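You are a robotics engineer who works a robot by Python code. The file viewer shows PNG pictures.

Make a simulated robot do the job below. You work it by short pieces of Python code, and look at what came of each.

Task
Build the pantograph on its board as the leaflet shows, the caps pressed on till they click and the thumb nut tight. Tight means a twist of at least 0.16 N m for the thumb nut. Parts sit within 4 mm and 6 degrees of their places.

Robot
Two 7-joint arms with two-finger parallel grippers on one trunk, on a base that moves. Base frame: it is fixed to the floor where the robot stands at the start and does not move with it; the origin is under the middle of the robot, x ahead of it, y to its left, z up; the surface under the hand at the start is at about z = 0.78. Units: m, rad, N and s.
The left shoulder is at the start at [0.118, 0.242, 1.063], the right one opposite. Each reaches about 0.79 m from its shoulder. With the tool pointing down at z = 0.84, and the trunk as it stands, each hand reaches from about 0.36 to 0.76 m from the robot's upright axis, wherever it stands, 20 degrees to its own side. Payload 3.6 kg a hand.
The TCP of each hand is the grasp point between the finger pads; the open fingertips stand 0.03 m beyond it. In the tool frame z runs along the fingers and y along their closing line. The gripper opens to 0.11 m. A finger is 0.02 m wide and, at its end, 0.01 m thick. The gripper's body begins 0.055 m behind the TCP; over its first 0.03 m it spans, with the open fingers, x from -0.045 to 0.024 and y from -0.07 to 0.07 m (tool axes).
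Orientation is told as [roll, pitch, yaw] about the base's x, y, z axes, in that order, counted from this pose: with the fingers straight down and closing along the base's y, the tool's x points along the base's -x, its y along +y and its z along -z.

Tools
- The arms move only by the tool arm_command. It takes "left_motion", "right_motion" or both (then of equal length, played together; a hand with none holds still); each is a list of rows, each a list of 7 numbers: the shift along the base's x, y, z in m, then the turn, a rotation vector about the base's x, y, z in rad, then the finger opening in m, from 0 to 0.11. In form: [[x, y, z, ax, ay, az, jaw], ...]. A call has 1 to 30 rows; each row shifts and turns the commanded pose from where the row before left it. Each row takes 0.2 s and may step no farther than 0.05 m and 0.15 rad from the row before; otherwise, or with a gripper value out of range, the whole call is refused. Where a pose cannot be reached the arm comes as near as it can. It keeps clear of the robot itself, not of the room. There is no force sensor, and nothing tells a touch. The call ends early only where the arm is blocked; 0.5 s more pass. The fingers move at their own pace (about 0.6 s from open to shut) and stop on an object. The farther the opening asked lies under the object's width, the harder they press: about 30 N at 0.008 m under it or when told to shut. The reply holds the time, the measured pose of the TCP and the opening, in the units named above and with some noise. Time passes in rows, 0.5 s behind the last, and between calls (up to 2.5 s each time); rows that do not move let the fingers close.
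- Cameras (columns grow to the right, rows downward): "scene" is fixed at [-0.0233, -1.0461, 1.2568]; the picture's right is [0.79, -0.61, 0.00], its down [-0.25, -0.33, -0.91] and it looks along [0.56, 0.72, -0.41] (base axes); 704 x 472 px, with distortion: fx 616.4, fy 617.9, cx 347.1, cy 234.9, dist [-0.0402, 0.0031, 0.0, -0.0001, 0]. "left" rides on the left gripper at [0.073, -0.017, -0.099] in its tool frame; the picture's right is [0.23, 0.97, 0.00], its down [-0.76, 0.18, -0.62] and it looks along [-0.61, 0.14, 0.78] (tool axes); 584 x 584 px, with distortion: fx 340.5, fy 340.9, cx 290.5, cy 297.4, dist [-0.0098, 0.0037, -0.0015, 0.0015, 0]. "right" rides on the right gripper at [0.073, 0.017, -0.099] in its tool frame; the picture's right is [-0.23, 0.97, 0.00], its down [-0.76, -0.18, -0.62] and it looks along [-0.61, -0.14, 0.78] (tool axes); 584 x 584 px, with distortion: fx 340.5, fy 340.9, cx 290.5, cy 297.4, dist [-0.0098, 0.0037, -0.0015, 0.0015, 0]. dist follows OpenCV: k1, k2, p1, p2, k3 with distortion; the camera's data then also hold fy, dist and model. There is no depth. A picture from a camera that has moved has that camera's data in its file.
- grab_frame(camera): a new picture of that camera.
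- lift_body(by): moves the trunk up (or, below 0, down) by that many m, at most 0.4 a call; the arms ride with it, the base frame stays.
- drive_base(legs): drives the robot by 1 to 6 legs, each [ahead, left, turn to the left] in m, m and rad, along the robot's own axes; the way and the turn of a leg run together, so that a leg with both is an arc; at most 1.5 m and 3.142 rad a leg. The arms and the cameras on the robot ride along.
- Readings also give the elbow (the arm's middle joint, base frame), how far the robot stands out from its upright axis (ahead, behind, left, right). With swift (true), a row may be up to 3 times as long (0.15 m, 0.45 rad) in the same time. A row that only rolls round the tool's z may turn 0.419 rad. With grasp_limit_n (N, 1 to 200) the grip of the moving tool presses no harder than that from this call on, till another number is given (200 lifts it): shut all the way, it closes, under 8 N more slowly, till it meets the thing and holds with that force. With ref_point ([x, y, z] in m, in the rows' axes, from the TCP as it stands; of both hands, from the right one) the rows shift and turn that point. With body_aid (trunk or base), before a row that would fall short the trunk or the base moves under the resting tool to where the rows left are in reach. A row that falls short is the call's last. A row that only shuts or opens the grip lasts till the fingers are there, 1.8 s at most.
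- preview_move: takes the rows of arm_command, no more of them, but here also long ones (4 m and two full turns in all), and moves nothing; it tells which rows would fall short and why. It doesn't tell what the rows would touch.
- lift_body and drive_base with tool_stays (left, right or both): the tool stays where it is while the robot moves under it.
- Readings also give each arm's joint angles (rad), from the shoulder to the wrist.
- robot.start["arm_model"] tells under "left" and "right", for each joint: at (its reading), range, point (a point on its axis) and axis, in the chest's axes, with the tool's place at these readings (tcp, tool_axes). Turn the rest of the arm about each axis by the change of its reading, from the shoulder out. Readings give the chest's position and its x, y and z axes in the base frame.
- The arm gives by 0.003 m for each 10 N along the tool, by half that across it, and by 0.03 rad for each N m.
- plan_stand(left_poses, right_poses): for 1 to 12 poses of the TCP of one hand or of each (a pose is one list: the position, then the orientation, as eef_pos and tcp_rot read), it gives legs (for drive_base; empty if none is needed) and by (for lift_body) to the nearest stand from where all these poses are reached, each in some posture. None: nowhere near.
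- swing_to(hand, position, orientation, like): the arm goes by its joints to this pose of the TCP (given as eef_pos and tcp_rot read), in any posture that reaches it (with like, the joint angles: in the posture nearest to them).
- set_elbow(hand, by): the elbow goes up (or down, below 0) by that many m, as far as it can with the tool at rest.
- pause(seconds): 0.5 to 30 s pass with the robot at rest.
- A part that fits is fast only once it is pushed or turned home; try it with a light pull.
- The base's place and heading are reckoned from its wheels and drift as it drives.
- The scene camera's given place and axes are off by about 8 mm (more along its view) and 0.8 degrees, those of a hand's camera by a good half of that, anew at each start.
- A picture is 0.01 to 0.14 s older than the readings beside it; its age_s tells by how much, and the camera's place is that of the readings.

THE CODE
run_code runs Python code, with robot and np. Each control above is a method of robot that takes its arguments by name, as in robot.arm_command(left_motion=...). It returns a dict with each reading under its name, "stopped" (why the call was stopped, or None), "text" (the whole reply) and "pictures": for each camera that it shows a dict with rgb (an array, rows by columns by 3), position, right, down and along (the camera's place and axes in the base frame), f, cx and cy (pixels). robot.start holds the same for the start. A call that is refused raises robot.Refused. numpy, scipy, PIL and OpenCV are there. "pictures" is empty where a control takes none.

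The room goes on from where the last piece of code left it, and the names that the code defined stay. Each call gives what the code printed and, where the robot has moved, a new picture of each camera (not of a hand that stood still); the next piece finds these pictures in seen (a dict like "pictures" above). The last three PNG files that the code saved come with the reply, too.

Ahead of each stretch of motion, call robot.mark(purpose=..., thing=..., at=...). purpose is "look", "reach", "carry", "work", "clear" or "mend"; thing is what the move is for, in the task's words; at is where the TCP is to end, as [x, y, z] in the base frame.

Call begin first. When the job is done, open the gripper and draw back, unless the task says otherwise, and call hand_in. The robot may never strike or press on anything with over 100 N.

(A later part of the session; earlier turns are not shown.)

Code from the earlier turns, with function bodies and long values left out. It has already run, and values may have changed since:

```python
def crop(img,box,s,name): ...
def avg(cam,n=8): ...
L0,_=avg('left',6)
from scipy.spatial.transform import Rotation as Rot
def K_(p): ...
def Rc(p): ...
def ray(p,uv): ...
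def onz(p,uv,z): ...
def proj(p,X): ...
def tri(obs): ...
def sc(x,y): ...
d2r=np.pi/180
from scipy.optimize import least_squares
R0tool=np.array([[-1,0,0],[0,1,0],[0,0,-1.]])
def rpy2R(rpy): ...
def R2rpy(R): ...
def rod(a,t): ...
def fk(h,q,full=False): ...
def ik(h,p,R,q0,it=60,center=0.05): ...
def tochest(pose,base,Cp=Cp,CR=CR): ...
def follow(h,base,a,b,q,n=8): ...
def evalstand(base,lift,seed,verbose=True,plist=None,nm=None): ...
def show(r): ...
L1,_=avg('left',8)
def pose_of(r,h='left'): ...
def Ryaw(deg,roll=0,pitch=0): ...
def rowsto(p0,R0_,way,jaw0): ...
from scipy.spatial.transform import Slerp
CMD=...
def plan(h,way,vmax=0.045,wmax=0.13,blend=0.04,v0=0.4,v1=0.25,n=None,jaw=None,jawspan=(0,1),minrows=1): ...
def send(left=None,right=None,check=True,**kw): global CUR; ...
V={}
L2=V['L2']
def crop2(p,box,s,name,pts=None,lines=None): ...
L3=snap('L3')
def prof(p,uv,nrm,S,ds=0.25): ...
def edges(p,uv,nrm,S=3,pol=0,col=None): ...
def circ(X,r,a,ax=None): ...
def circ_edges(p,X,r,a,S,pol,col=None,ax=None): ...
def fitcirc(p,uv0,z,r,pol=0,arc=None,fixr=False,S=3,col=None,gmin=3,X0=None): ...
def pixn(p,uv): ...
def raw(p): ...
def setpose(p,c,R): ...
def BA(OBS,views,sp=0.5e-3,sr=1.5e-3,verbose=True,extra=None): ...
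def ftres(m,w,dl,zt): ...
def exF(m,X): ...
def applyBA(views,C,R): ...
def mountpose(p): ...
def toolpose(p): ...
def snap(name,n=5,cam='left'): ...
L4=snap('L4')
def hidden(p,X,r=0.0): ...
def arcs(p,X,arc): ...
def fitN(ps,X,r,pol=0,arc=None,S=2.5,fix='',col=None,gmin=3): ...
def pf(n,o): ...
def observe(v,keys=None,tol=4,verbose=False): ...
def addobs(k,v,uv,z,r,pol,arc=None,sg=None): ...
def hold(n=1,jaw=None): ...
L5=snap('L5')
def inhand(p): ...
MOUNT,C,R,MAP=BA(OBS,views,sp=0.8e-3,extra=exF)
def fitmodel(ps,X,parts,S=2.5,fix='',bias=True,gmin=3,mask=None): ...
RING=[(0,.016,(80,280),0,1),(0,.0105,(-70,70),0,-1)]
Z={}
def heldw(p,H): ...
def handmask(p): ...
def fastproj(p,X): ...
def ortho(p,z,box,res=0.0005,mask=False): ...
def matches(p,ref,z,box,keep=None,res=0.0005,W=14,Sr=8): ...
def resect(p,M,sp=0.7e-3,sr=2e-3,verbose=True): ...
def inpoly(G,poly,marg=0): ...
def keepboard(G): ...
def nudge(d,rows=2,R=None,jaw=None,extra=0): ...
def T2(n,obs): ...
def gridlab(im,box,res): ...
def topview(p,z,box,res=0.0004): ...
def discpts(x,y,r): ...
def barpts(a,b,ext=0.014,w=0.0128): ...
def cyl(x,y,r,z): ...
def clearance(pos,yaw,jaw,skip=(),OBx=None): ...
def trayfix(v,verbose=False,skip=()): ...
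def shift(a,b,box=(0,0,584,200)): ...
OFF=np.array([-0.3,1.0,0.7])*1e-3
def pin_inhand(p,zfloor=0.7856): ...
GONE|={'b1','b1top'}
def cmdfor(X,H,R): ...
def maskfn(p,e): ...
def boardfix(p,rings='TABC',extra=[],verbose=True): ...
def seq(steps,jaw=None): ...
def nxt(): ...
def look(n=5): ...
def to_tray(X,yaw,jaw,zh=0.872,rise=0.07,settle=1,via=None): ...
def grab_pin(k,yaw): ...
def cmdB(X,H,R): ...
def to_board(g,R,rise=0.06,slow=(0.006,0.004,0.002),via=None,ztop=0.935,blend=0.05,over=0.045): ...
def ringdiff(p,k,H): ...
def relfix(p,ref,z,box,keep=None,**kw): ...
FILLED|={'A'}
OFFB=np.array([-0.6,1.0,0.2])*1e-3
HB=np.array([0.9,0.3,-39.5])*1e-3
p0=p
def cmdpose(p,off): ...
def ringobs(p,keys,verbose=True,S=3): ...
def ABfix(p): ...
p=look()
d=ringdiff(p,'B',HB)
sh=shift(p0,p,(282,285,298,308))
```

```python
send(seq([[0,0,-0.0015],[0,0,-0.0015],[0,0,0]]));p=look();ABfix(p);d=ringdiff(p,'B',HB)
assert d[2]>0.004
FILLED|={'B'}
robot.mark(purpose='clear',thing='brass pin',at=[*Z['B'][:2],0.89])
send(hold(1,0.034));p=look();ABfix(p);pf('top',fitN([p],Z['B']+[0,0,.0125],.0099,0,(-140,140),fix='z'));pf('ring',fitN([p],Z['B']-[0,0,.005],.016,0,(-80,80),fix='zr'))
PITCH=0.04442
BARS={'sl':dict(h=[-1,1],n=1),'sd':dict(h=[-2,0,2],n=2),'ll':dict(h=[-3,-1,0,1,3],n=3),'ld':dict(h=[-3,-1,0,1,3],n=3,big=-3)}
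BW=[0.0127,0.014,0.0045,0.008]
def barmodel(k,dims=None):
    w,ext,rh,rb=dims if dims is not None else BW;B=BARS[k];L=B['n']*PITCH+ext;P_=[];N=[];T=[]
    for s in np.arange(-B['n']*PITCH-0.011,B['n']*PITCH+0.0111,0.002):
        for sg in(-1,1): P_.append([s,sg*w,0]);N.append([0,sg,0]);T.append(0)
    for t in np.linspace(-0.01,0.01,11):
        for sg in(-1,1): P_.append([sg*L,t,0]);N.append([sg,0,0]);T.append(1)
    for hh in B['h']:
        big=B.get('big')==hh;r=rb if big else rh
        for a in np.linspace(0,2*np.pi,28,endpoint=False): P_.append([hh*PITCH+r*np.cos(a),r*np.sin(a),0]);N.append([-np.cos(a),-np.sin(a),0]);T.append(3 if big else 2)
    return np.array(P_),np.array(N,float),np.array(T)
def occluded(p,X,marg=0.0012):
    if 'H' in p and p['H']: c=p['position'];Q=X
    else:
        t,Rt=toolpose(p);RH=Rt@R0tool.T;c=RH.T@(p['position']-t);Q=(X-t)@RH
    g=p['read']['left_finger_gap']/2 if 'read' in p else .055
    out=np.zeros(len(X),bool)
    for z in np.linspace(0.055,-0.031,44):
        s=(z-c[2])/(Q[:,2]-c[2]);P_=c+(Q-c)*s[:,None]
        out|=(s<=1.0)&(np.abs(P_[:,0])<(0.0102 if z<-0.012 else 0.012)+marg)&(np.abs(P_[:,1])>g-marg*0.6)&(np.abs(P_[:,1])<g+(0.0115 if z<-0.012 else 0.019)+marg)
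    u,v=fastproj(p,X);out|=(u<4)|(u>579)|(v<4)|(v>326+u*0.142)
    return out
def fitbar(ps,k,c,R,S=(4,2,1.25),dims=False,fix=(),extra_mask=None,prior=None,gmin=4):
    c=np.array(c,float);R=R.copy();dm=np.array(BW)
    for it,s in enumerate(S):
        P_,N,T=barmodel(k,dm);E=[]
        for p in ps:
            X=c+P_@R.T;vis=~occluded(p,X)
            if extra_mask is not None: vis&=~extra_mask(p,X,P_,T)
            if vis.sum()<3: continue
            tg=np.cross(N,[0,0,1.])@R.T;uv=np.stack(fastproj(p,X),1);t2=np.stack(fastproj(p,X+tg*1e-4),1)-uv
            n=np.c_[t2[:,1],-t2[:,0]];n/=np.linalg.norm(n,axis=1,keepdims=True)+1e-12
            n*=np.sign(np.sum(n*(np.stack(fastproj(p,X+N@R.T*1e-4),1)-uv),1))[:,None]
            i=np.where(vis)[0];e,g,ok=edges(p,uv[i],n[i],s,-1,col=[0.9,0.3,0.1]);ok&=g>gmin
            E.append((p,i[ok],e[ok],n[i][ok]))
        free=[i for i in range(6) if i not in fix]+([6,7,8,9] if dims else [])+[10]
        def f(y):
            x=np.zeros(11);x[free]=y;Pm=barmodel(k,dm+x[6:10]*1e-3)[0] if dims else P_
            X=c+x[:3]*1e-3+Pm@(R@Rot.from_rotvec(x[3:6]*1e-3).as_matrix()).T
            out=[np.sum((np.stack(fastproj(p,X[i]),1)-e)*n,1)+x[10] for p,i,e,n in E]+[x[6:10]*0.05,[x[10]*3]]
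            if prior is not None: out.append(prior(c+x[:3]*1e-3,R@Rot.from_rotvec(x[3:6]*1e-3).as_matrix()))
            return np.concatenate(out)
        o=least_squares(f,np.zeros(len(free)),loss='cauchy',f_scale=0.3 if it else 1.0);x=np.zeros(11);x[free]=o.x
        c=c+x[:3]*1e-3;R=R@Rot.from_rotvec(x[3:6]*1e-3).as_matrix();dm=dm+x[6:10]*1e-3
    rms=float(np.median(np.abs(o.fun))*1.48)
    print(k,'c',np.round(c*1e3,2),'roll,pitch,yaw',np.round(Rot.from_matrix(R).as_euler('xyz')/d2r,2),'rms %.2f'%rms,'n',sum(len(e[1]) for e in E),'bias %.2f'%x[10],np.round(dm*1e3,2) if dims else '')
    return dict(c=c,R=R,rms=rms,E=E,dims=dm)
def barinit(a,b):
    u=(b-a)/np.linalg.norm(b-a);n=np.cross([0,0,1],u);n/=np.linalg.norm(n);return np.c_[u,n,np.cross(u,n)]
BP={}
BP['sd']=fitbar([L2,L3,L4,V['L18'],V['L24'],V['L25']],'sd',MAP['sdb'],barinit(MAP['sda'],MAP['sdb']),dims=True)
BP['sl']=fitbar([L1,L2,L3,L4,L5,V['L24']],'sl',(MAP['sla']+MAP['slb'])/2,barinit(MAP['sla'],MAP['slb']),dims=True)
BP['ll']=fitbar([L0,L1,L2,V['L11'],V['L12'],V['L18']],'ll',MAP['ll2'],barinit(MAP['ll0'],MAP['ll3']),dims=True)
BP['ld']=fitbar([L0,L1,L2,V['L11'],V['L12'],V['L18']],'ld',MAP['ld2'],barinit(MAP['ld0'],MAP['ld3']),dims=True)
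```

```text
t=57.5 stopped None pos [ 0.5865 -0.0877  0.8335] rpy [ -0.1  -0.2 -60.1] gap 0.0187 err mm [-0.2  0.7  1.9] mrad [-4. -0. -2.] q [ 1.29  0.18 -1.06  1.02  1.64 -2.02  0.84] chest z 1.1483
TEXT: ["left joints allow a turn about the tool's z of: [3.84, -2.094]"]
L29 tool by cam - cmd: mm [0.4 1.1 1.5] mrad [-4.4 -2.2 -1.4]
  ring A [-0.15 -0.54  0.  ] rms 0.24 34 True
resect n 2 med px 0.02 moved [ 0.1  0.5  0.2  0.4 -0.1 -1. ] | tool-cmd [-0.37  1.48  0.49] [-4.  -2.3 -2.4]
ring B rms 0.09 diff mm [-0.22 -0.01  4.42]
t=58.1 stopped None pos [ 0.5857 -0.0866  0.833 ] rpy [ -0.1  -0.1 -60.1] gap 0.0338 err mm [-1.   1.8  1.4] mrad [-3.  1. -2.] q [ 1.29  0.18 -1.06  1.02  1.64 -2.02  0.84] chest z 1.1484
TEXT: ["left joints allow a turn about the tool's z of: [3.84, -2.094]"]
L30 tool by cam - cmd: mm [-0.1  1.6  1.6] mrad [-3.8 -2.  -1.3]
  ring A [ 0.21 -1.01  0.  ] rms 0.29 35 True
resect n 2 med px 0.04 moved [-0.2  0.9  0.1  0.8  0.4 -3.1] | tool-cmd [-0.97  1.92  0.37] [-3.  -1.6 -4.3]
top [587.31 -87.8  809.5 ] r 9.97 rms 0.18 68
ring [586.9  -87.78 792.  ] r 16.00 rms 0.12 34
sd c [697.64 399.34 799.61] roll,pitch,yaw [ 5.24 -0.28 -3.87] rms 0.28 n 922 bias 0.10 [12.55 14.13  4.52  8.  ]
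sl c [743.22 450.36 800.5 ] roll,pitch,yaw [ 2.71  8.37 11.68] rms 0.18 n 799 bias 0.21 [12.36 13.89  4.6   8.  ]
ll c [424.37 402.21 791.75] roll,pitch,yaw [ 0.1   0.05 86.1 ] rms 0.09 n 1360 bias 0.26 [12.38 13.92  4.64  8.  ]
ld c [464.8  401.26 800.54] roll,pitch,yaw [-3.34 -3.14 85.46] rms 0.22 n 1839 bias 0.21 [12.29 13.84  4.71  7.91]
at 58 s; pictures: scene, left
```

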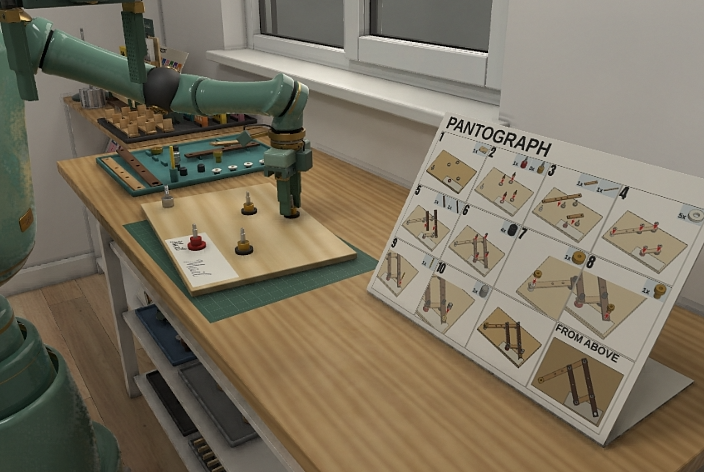

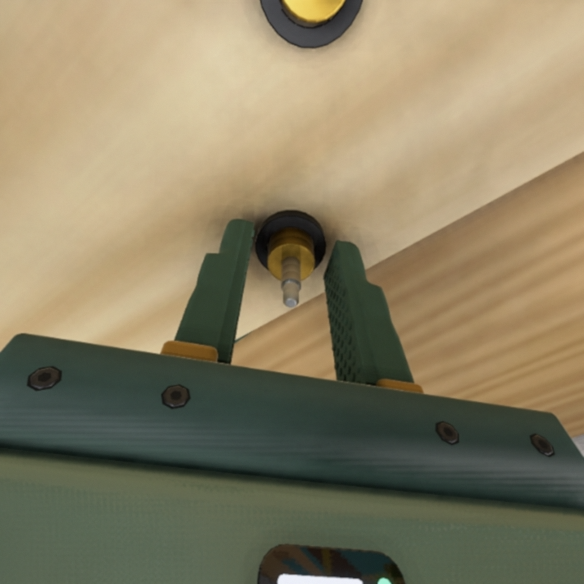

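```python
BW=[0.0124,0.0139,0.0046,0.008]
b=BP['sl'];Rg=b['R']@R0tool
gs=b['c']+b['R']@[-0.015,0,0.0235]
hov=gs+b['R']@[0,0,0.04]-OFF
c,R,j=CMD['left'];sl=Slerp([0,1],Rot.from_matrix([R,Rg]))
w=plan('left',[(c+[0,0,0.07],R),([0.665,0.2,0.92],sl(0.6).as_matrix()),(hov+[-0.01,-0.02,0.035],Rg),(hov,Rg)],blend=0.05,jaw=0.038,jawspan=(0.2,0.7));w+=[w[-1]]
print(len(w),gs)
pr=robot.preview_move(left_motion=rowsto(c,R,w+[(gs-OFF,Rg,0.038)],j));print(pr['text'])
robot.mark(purpose='reach',thing='short light bar',at=list(gs))
send(w);p=look();trayfix(p['name'])
o=fitbar([p],'sl',b['c'],b['R'])
def drawbar(p,k,o,box,s,name):
    P_,N,T=barmodel(k);X=o['c']+P_@o['R'].T
    return crop2(p,box,s,name,pts=proj(p,X[~occluded(p,X)]))
drawbar(p,'sl',o,(150,100,430,380),4,'a.png');
```

```text
17 [0.7323 0.447  0.8259]
every row is in reach
t=62.4 stopped None pos [0.7387 0.4467 0.8663] rpy [ 2.9  8.3 11.5] gap 0.0373 err mm [0.1 1.4 1.6] mrad [ 4. -0. -4.] q [ 1.3   1.01 -0.88  0.58  1.89 -2.07  0.92] chest z 1.1482
TEXT: ["left joints allow a turn about the tool's z of: [3.84, -2.094]"]
L31 tool by cam - cmd: mm [0.2 1.7 1. ] mrad [ 2.8  1.7 -3. ]
['sdb', 'sla', 'slb']
resect n 3 med px 0.06 moved [-0.1  0.6 -0.   0.9  0.1  0.7] | tool-cmd [0.06 2.43 1.04] [ 3.7  1.7 -2.3]
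sl c [743.15 450.2  800.88] roll,pitch,yaw [ 2.28  8.65 11.72] rms 0.10 n 190 bias 0.08
at 62 s; pictures: scene, left, a.png
```

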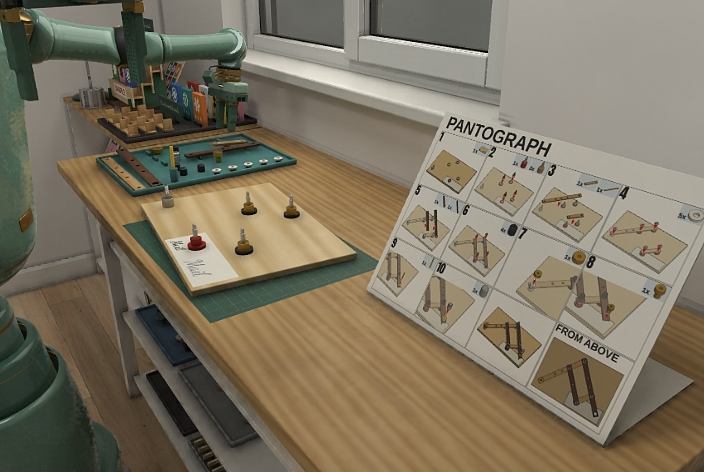

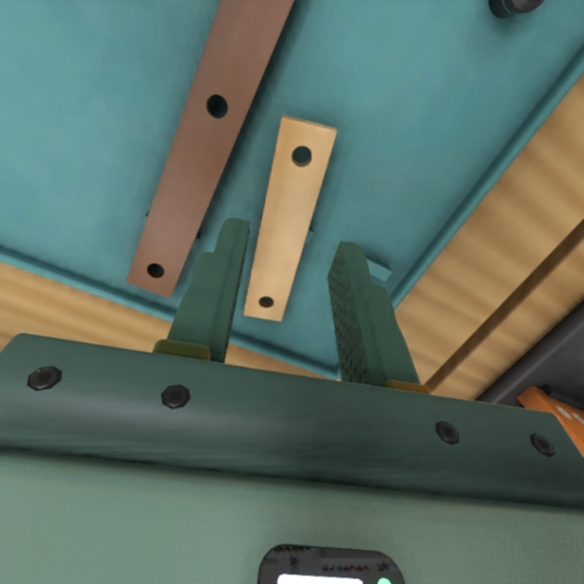

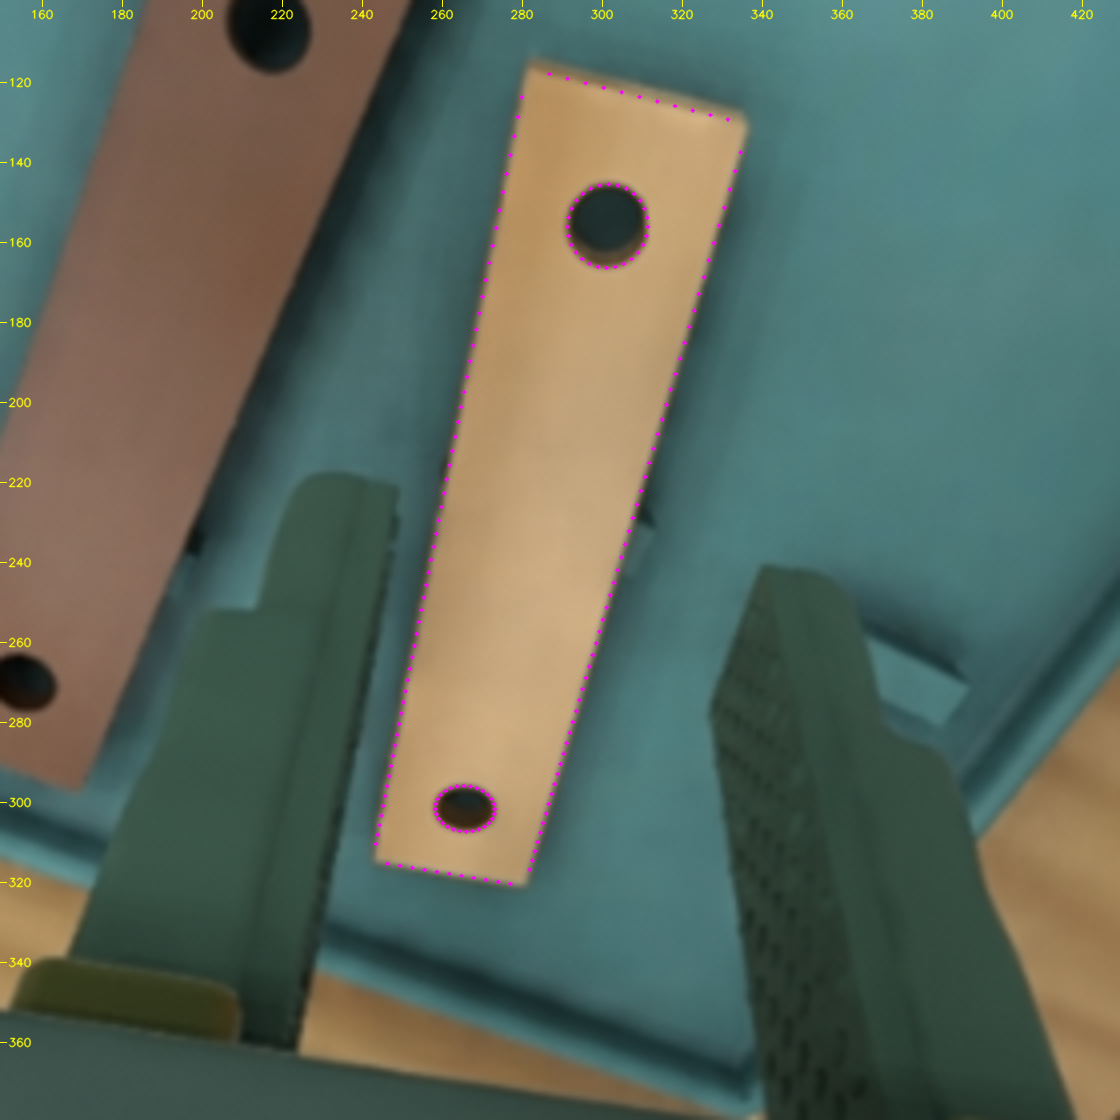

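```python
gs=o['c']+o['R']@[-0.016,0,0.0232];g=gs-np.array([-0.3,1.7,1.0])*1e-3
w=plan('left',[(g,Rg)],vmax=0.02)+[(g,Rg,0.017)]
send(w);p=look()
def handview(p):
    h=inhand(p);h['H']=True;return h
h=handview(p);oh=fitbar([h],'sl',[0.016,0,-0.0232],np.eye(3))
drawbar(h,'sl',oh,(170,100,410,380),4,'a.png');
```

```text
t=64.3 stopped None pos [0.7319 0.4447 0.8289] rpy [ 2.9  8.3 11.4] gap 0.0243 err mm [ 0.3 -0.4  3.7] mrad [ 3. -2. -5.] q [ 1.21  1.   -0.88  0.57  1.86 -1.95  0.86] chest z 1.1482
TEXT: ["left joints allow a turn about the tool's z of: [3.84, -2.094]"]
L32 tool by cam - cmd: mm [0.8 1.1 1.3] mrad [ 0.3  1.  -4.4]
sl c [ 14.88   0.03 -23.39] roll,pitch,yaw [-1.14  0.14  0.33] rms 0.13 n 124 bias 0.08
at 64 s; pictures: scene, left, a.png
```

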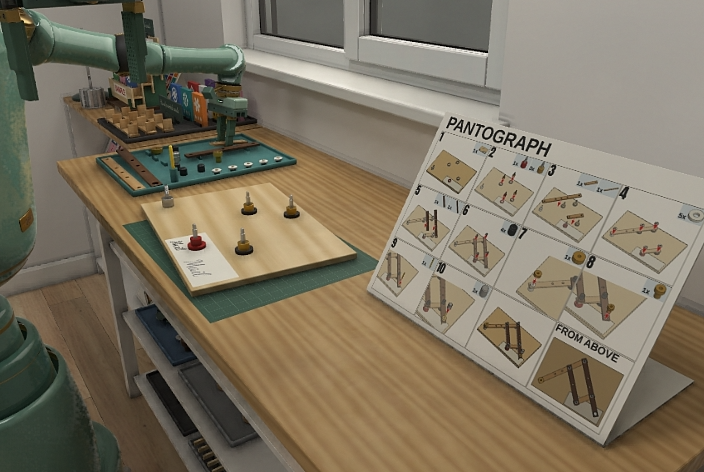

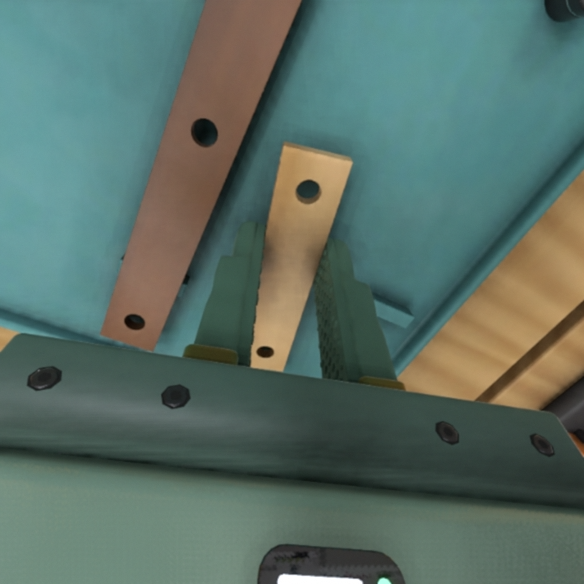

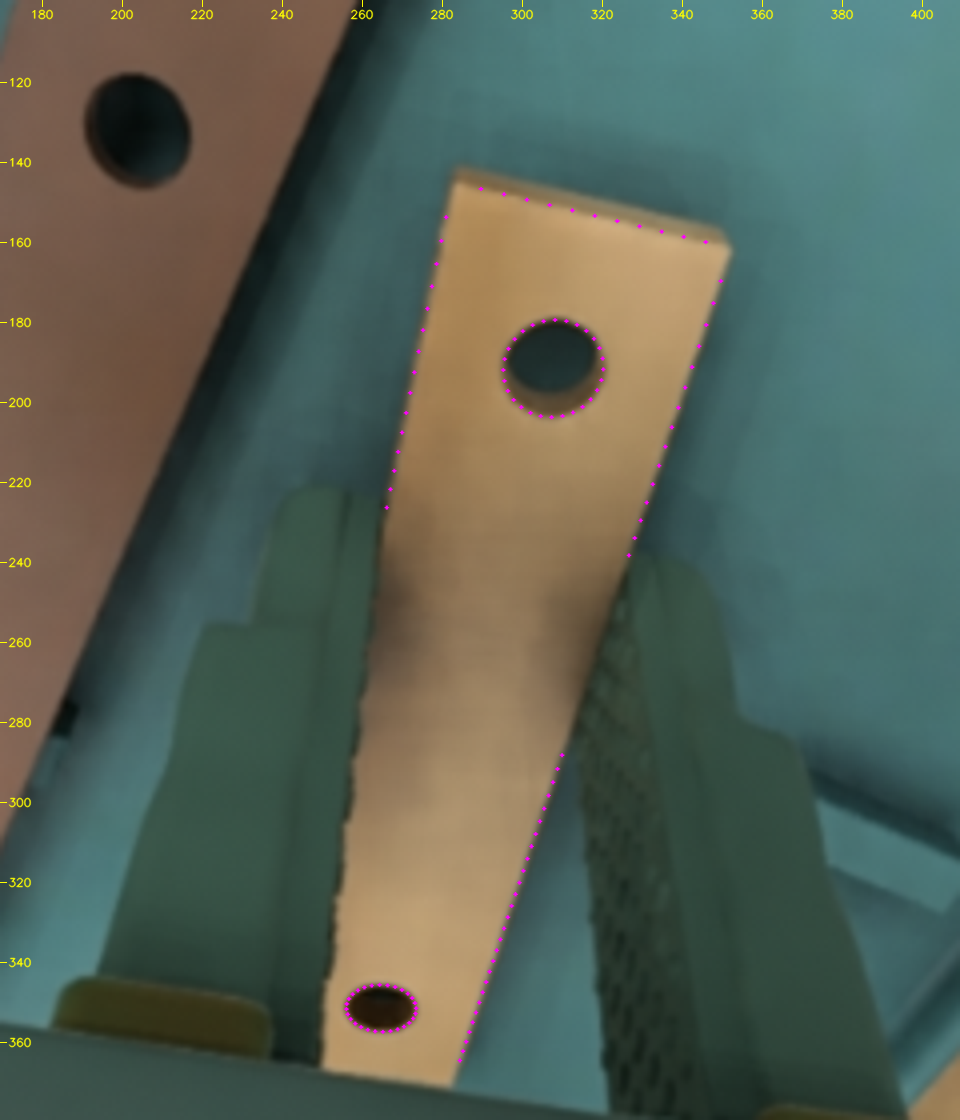

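```python
GONE|={'sl','sla','slb'}
PIN={'T':np.array([.3747,-.1038]),'C':np.array([.4305,-.1729]),'A':np.array([.5304,-.0188]),'B':np.array([.5872,-.0878])}
def bartarget(a,b,z,f=0.5):
    a=np.r_[a,z];b=np.r_[b,z];return a+(b-a)*f,barinit(a,b)
def tool_for_bar(cw,Rw,oh,roll0=True):
    Rh=oh['R']
    if roll0:
        e=Rot.from_matrix(Rh).as_euler('xyz');e[0]=0;Rh=Rot.from_euler('xyz',e).as_matrix()
    RH=Rw@Rh.T;return cw-RH@oh['c'],RH@R0tool
OFFB=np.array([-0.4,1.2,-0.5])*1e-3
cw,Rw=bartarget(PIN['T'],PIN['C'],0.845);g,R=tool_for_bar(cw,Rw,oh);print(g,R2rpy(R)/d2r)
robot.mark(purpose='carry',thing='short light bar',at=list(g-[0,0,0.0295]))
c,R0_,j=CMD['left'];sl=Slerp([0,1],Rot.from_matrix([R0_,R]));g=g-OFFB
w=plan('left',[(c+[-0.005,0,0.06],R0_),([0.62,0.22,0.935],sl(0.4).as_matrix()),(g+[0.02,0.03,0.06],R),(g+[0,0,0.012],R)],blend=0.06,v1=0.15)
for s in(0.006,0.004,0.002,0): w.append((w[-1][0]-[0,0,s],R,j))
print(len(w));send(w);p=look();boardfix(p,'')
h=handview(p);oh=fitbar([h],'sl',oh['c'],oh['R'],S=(2,1.5,1.25))
def barw(p,oh):
    t,Rt=toolpose(p);RH=Rt@R0tool.T;return t+RH@oh['c'],RH@oh['R']
def holes(p,oh,hs):
    c_,R_=barw(p,oh);return np.array([c_+R_[:,0]*hh*PITCH for hh in hs])
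H_=holes(p,oh,[-1,1]);print(H_,(np.array([PIN['T'],PIN['C']])-H_[:,:2])*1e3)
a=np.linspace(0,2*np.pi,40)
crop2(p,(220,120,390,380),5,'a.png',lines=[proj(p,circ([*PIN[k],.835],.002,a)) for k in'TC']);
```

```text
[ 0.3933 -0.1267  0.8683] [  0.0008  -0.1413 -51.4112]
23
t=69.9 stopped None pos [ 0.3916 -0.1281  0.8698] rpy [ -0.1  -0.2 -51.6] gap 0.0243 err mm [-2.1 -0.2  1. ] mrad [-1.  0. -4.] q [ 1.27  0.1  -1.24  1.56  1.89 -2.27  1.77] chest z 1.15
TEXT: ["left joints allow a turn about the tool's z of: [4.887, -1.396]"]
L33 tool by cam - cmd: mm [-0.4  1.3  0.8] mrad [-0.5  0.6 -2.3]
resect n 35 med px 0.06 moved [-0.2  0.7  0.4 -0.8  0.6 -1.3] | tool-cmd [-0.76  1.81 -0.06] [-1.4  1.1 -3.6]
sl c [ 15.07   0.17 -23.64] roll,pitch,yaw [-0.14  0.24  0.23] rms 0.16 n 60 bias -0.12 
[[ 0.3747 -0.1032  0.8453]
 [ 0.4301 -0.1726  0.8451]] [[ 0.0217 -0.641 ]
 [ 0.3757 -0.3272]]
at 70 s; pictures: scene, left, a.png
```

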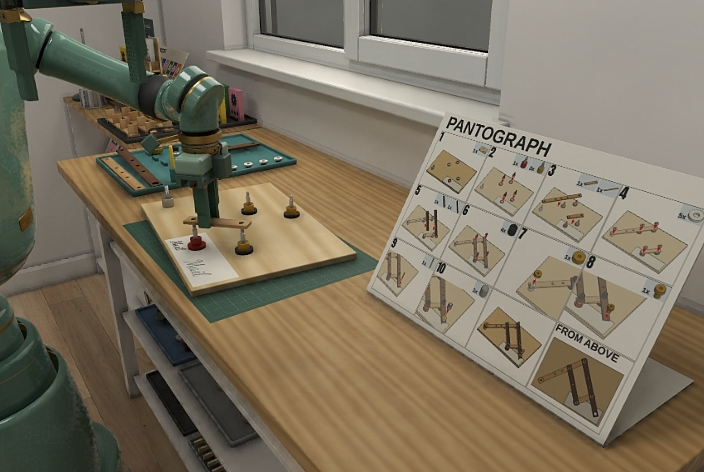

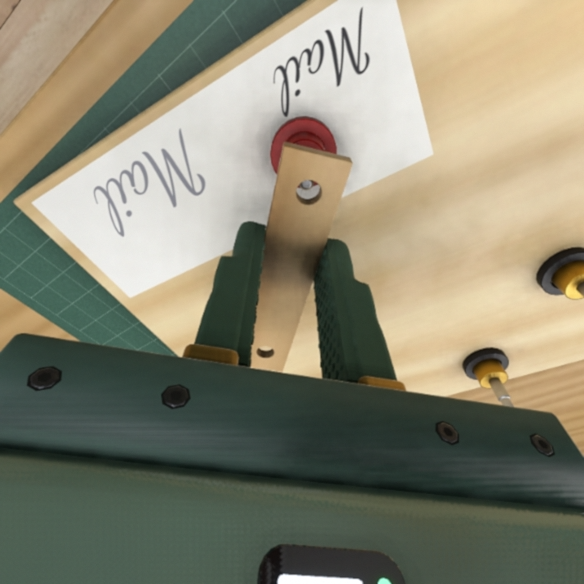

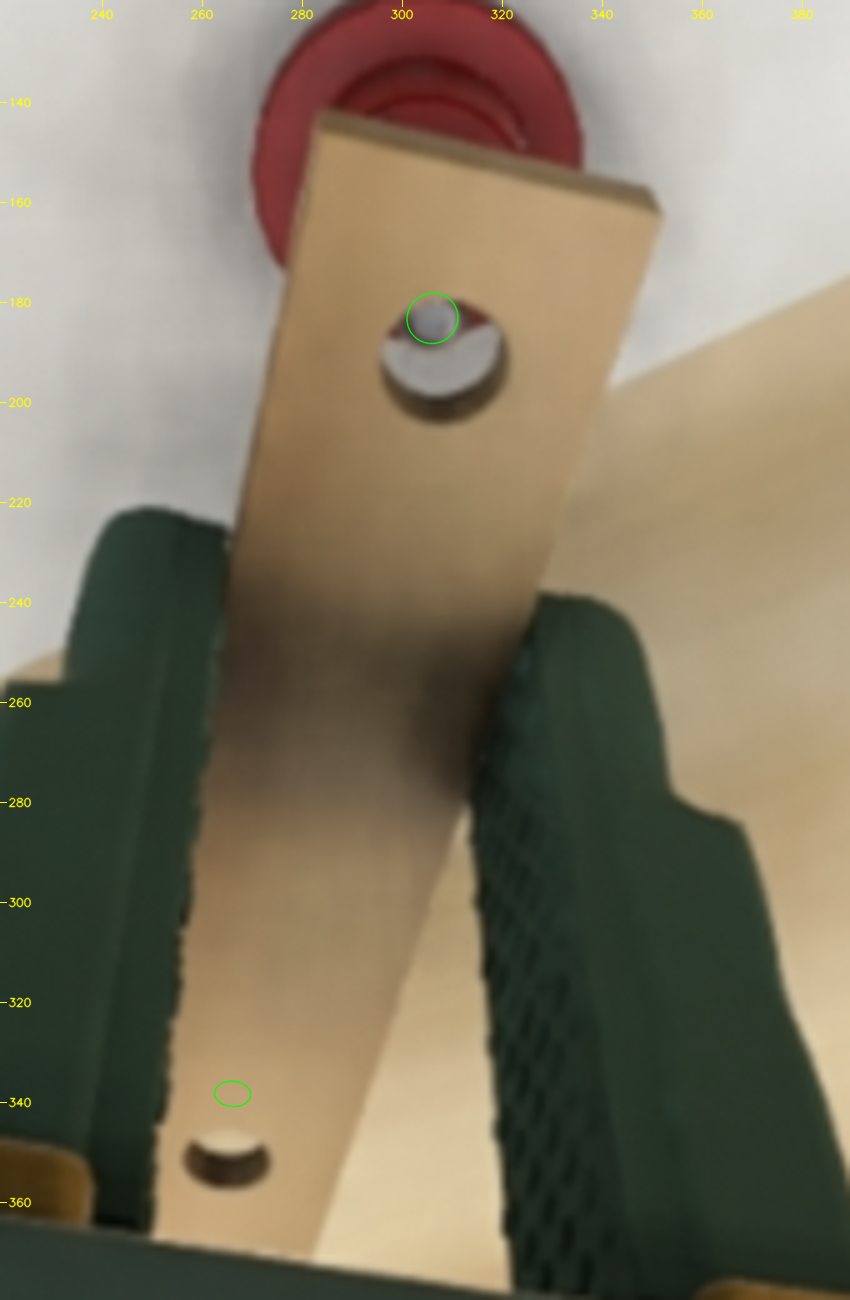

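```python
p0=p
send(seq([[0.0002,-0.0005,-0.003],[0,0,-0.005],[0,0,-0.005],[0,0,0]]));p=look();boardfix(p,'')
H_=holes(p,oh,[-1,1]);print(H_,(np.array([PIN['T'],PIN['C']])-H_[:,:2])*1e3)
for k in'TC':
    o=fitN([p],[*PIN[k],.835],.002,-1,fix='z');pf(k,o)
crop2(p,(220,120,390,380),5,'a.png',lines=[proj(p,circ([*PIN[k],.835],.002,a)) for k in'TC']);
```

```text
t=71.2 stopped None pos [ 0.3934 -0.128   0.8575] rpy [ -0.2  -0.2 -51.6] gap 0.0243 err mm [-0.5  0.4  1.7] mrad [-2.  2. -4.] q [ 1.24  0.1  -1.24  1.54  1.84 -2.25  1.74] chest z 1.15
TEXT: ["left joints allow a turn about the tool's z of: [4.887, -1.396]"]
L34 tool by cam - cmd: mm [-0.3  2.1  1.4] mrad [-0.3  1.1 -4.2]
resect n 35 med px 0.08 moved [ 0.1 -0.1  0.4 -1.6  0.5  1.2] | tool-cmd [-0.26  1.29  0.15] [-1.9  1.5 -3. ]
[[ 0.3754 -0.1042  0.8325]
 [ 0.4308 -0.1736  0.8323]] [[-0.6576  0.3941]
 [-0.3453  0.6746]]
T [ 374.94 -104.02  835.  ] r 2.22 rms 0.22 49
C [ 430.52 -172.55  835.  ] r 2.04 rms 0.29 60
at 71 s; pictures: scene, left, a.png
```

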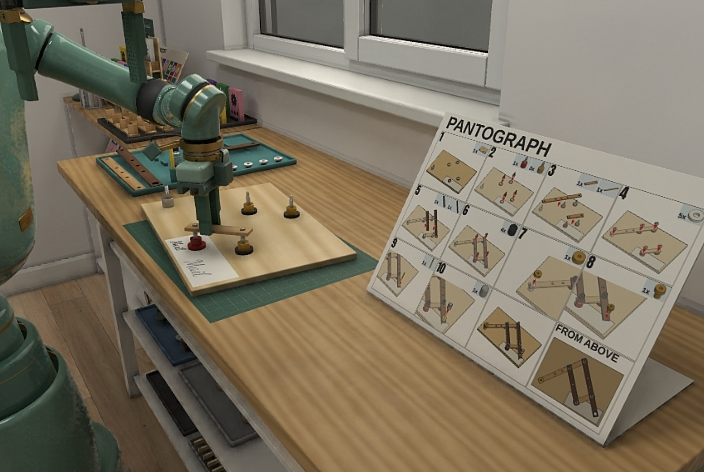

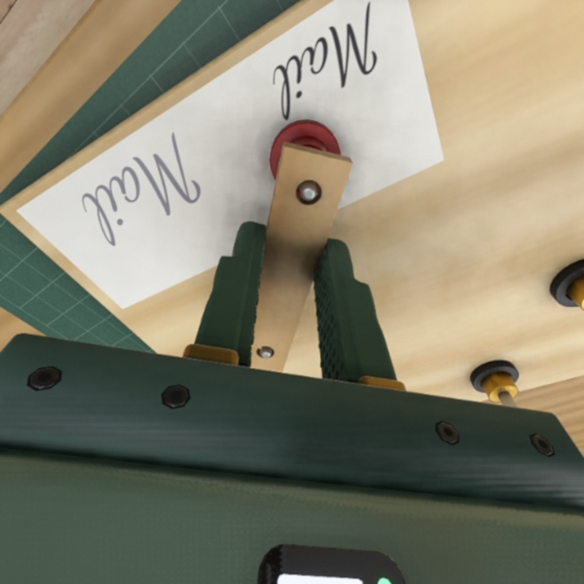

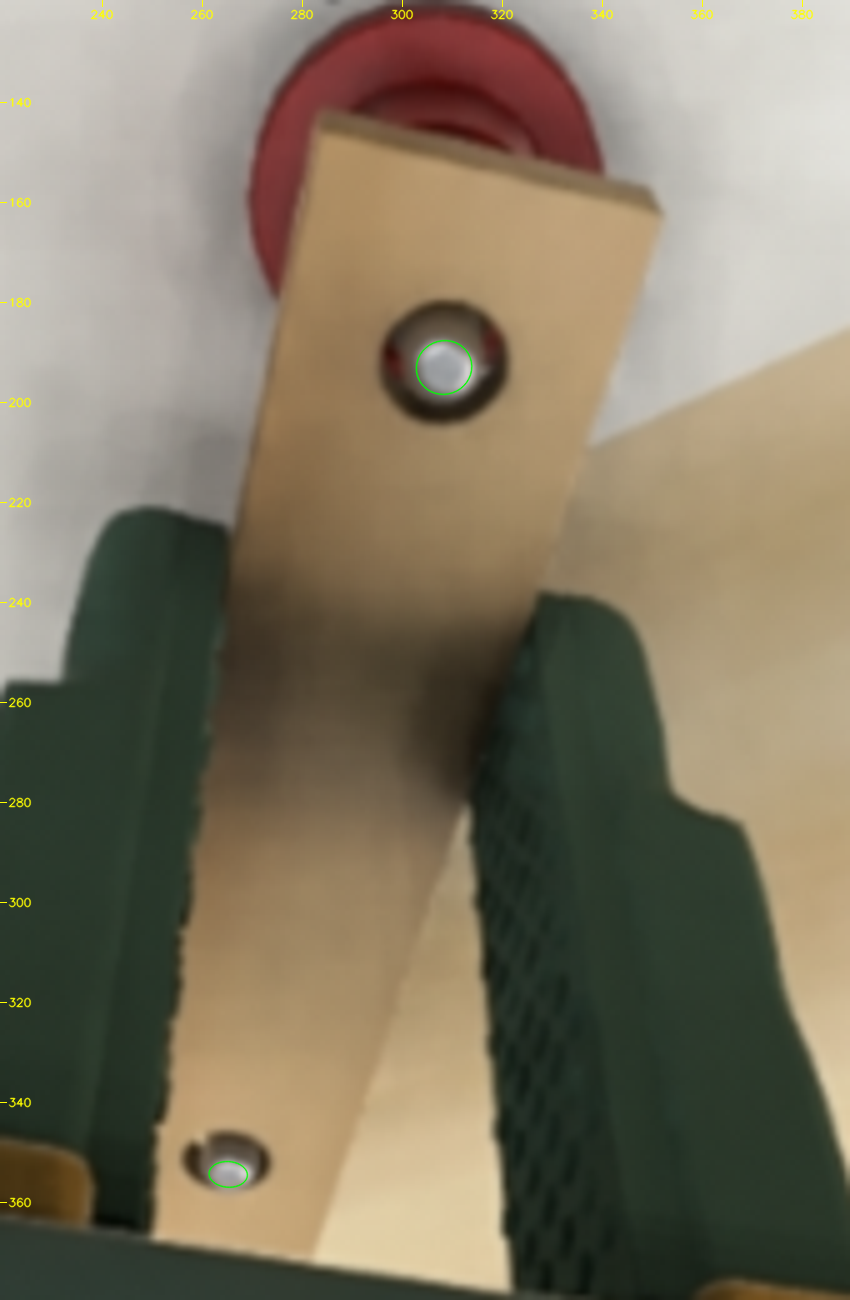

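```python
send(seq([[-0.0004,0.0005,-0.0005],[0,0,-0.003],[0,0,-0.004],[0,0,-0.005],[0,0,-0.0038],[0,0,0]]));p=look();boardfix(p,'')
h=handview(p);oh2=fitbar([h],'sl',oh['c'],oh['R'],S=(2,1.5,1.25))
H_=holes(p,oh,[-1,1]);print(H_,(np.array([PIN['T'],PIN['C']])-H_[:,:2])*1e3)
crop2(p,(220,120,390,380),5,'a.png',lines=[proj(p,circ([*PIN[k],.835],.002,a)) for k in'TC']);
```

```text
t=72.5 stopped None pos [ 0.3928 -0.127   0.8407] rpy [ -0.2  -0.2 -51.6] gap 0.0243 err mm [-0.7  0.9  1.2] mrad [-2.  2. -4.] q [ 1.2   0.09 -1.24  1.53  1.78 -2.22  1.7 ] chest z 1.15
TEXT: ["left joints allow a turn about the tool's z of: [4.887, -1.396]"]
L35 tool by cam - cmd: mm [-0.6  2.3  0.9] mrad [-1.  -0.1 -4.2]
resect n 35 med px 0.10 moved [-0.1  0.2  1.1 -1.3  1.3  0.3] | tool-cmd [-0.68  1.62  0.6 ] [-2.4  1.2 -3.9]
sl c [ 13.34  -0.31 -19.86] roll,pitch,yaw [0.42 2.73 0.55] rms 0.16 n 62 bias -0.21 
[[ 0.3746 -0.1034  0.8166]
 [ 0.43   -0.1728  0.8165]] [[ 0.1387 -0.4394]
 [ 0.5184 -0.105 ]]
at 73 s; pictures: scene, left, a.png
```

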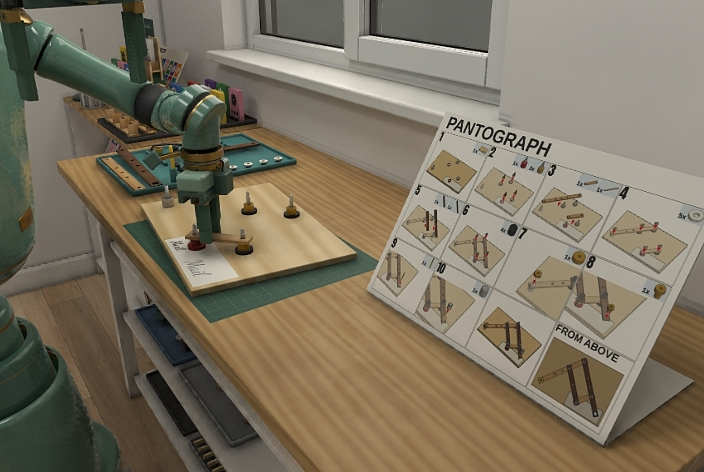

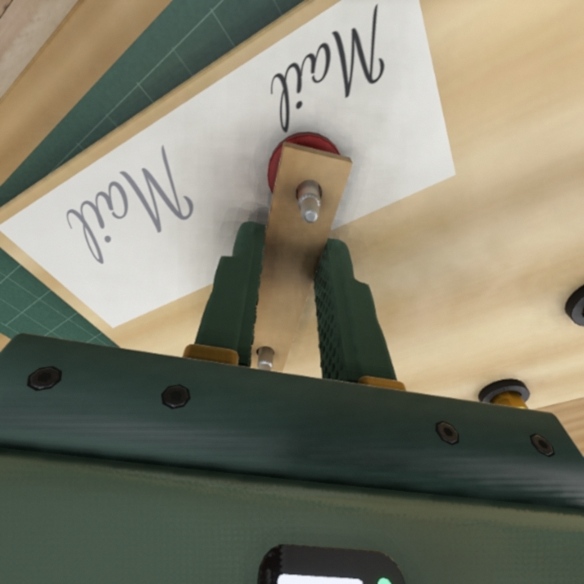

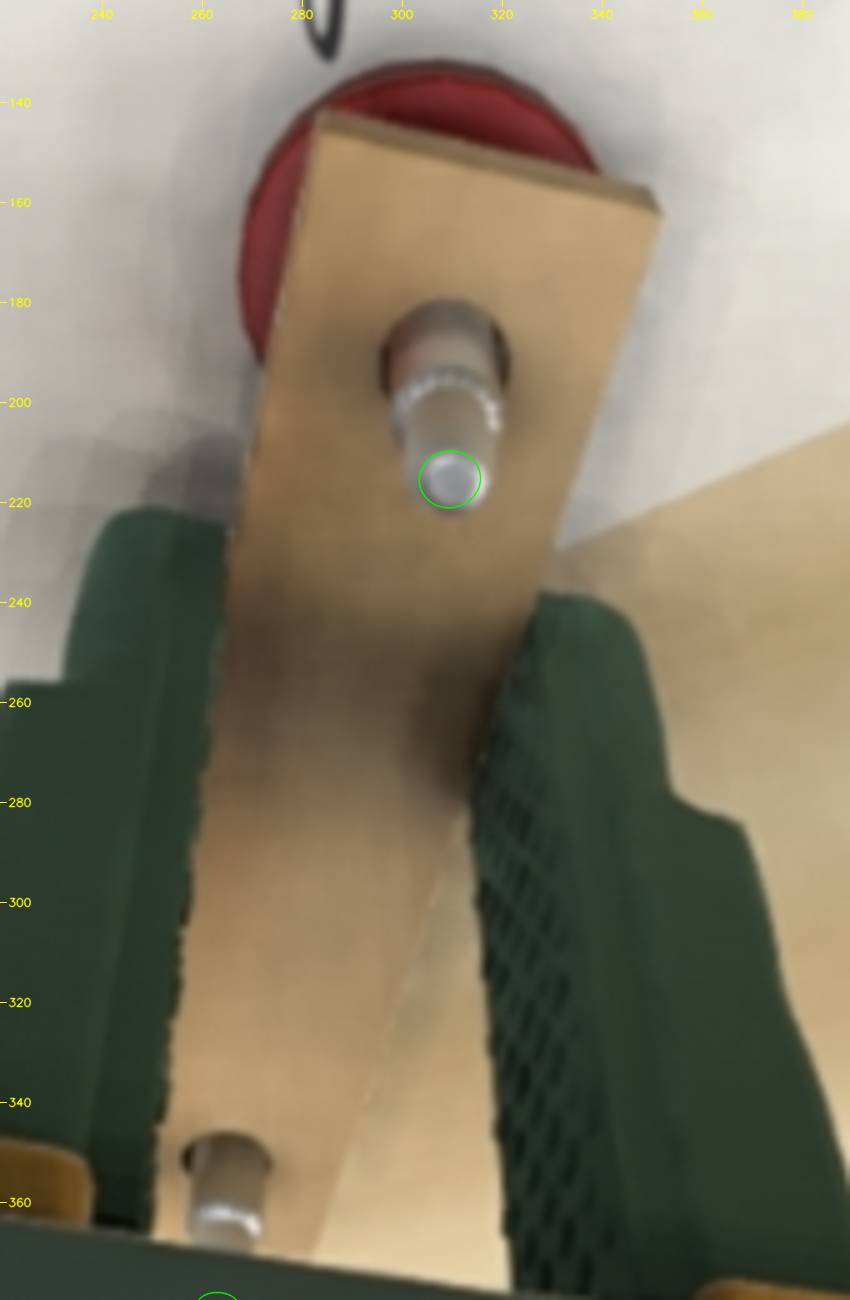

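```python
robot.mark(purpose='clear',thing='short light bar',at=[0.393,-0.127,0.9])
send(seq([[0,0,-0.0007]])+[(CMD['left'][0]+[0,0,-0.0007],CMD['left'][1],0.036)]*2);p=look();boardfix(p,'');pSL=p
robot.mark(purpose='reach',thing='long light bar',at=[0.436,0.401,0.822])
c,R,j=CMD['left']
w=plan('left',[(c+[0,0,0.06],R),([0.465,0.125,0.975],Ryaw(-72))],blend=0.06,jaw=0.045,jawspan=(0.2,0.7));w+=[w[-1]]
send(w);p=look();pPV=p
crop2(p,(100,60,500,400),3.5,'a.png');
```

```text
t=73.4 stopped None pos [ 0.393  -0.1269  0.8414] rpy [ -0.2  -0.1 -51.6] gap 0.0358 err mm [-0.5  1.   2.6] mrad [-1.  3. -4.] q [ 1.2   0.09 -1.24  1.52  1.78 -2.22  1.7 ] chest z 1.15
TEXT: ["left joints allow a turn about the tool's z of: [4.887, -1.396]"]
L36 tool by cam - cmd: mm [-0.3  2.1  1. ] mrad [-0.6  0.4 -4.3]
resect n 34 med px 0.06 moved [-0.1  0.2  1.  -1.6  0.6  1. ] | tool-cmd [-0.47  1.6   0.66] [-2.2  1.  -3.2]
t=75.7 stopped None pos [0.4645 0.125  0.9776] rpy [  0.1  -0.2 -72.3] gap 0.044 err mm [-0.5  0.   2.6] mrad [-3. -2. -5.] q [ 1.39  0.96 -1.06  2.25  2.42 -2.37  1.39] chest z 1.1462
TEXT: ["left joints allow a turn about the tool's z of: [4.712, -1.92]"]
L37 tool by cam - cmd: mm [0.3 0.2 1.3] mrad [-5.   0.  -2.8]
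at 76 s; pictures: scene, left, a.png
```

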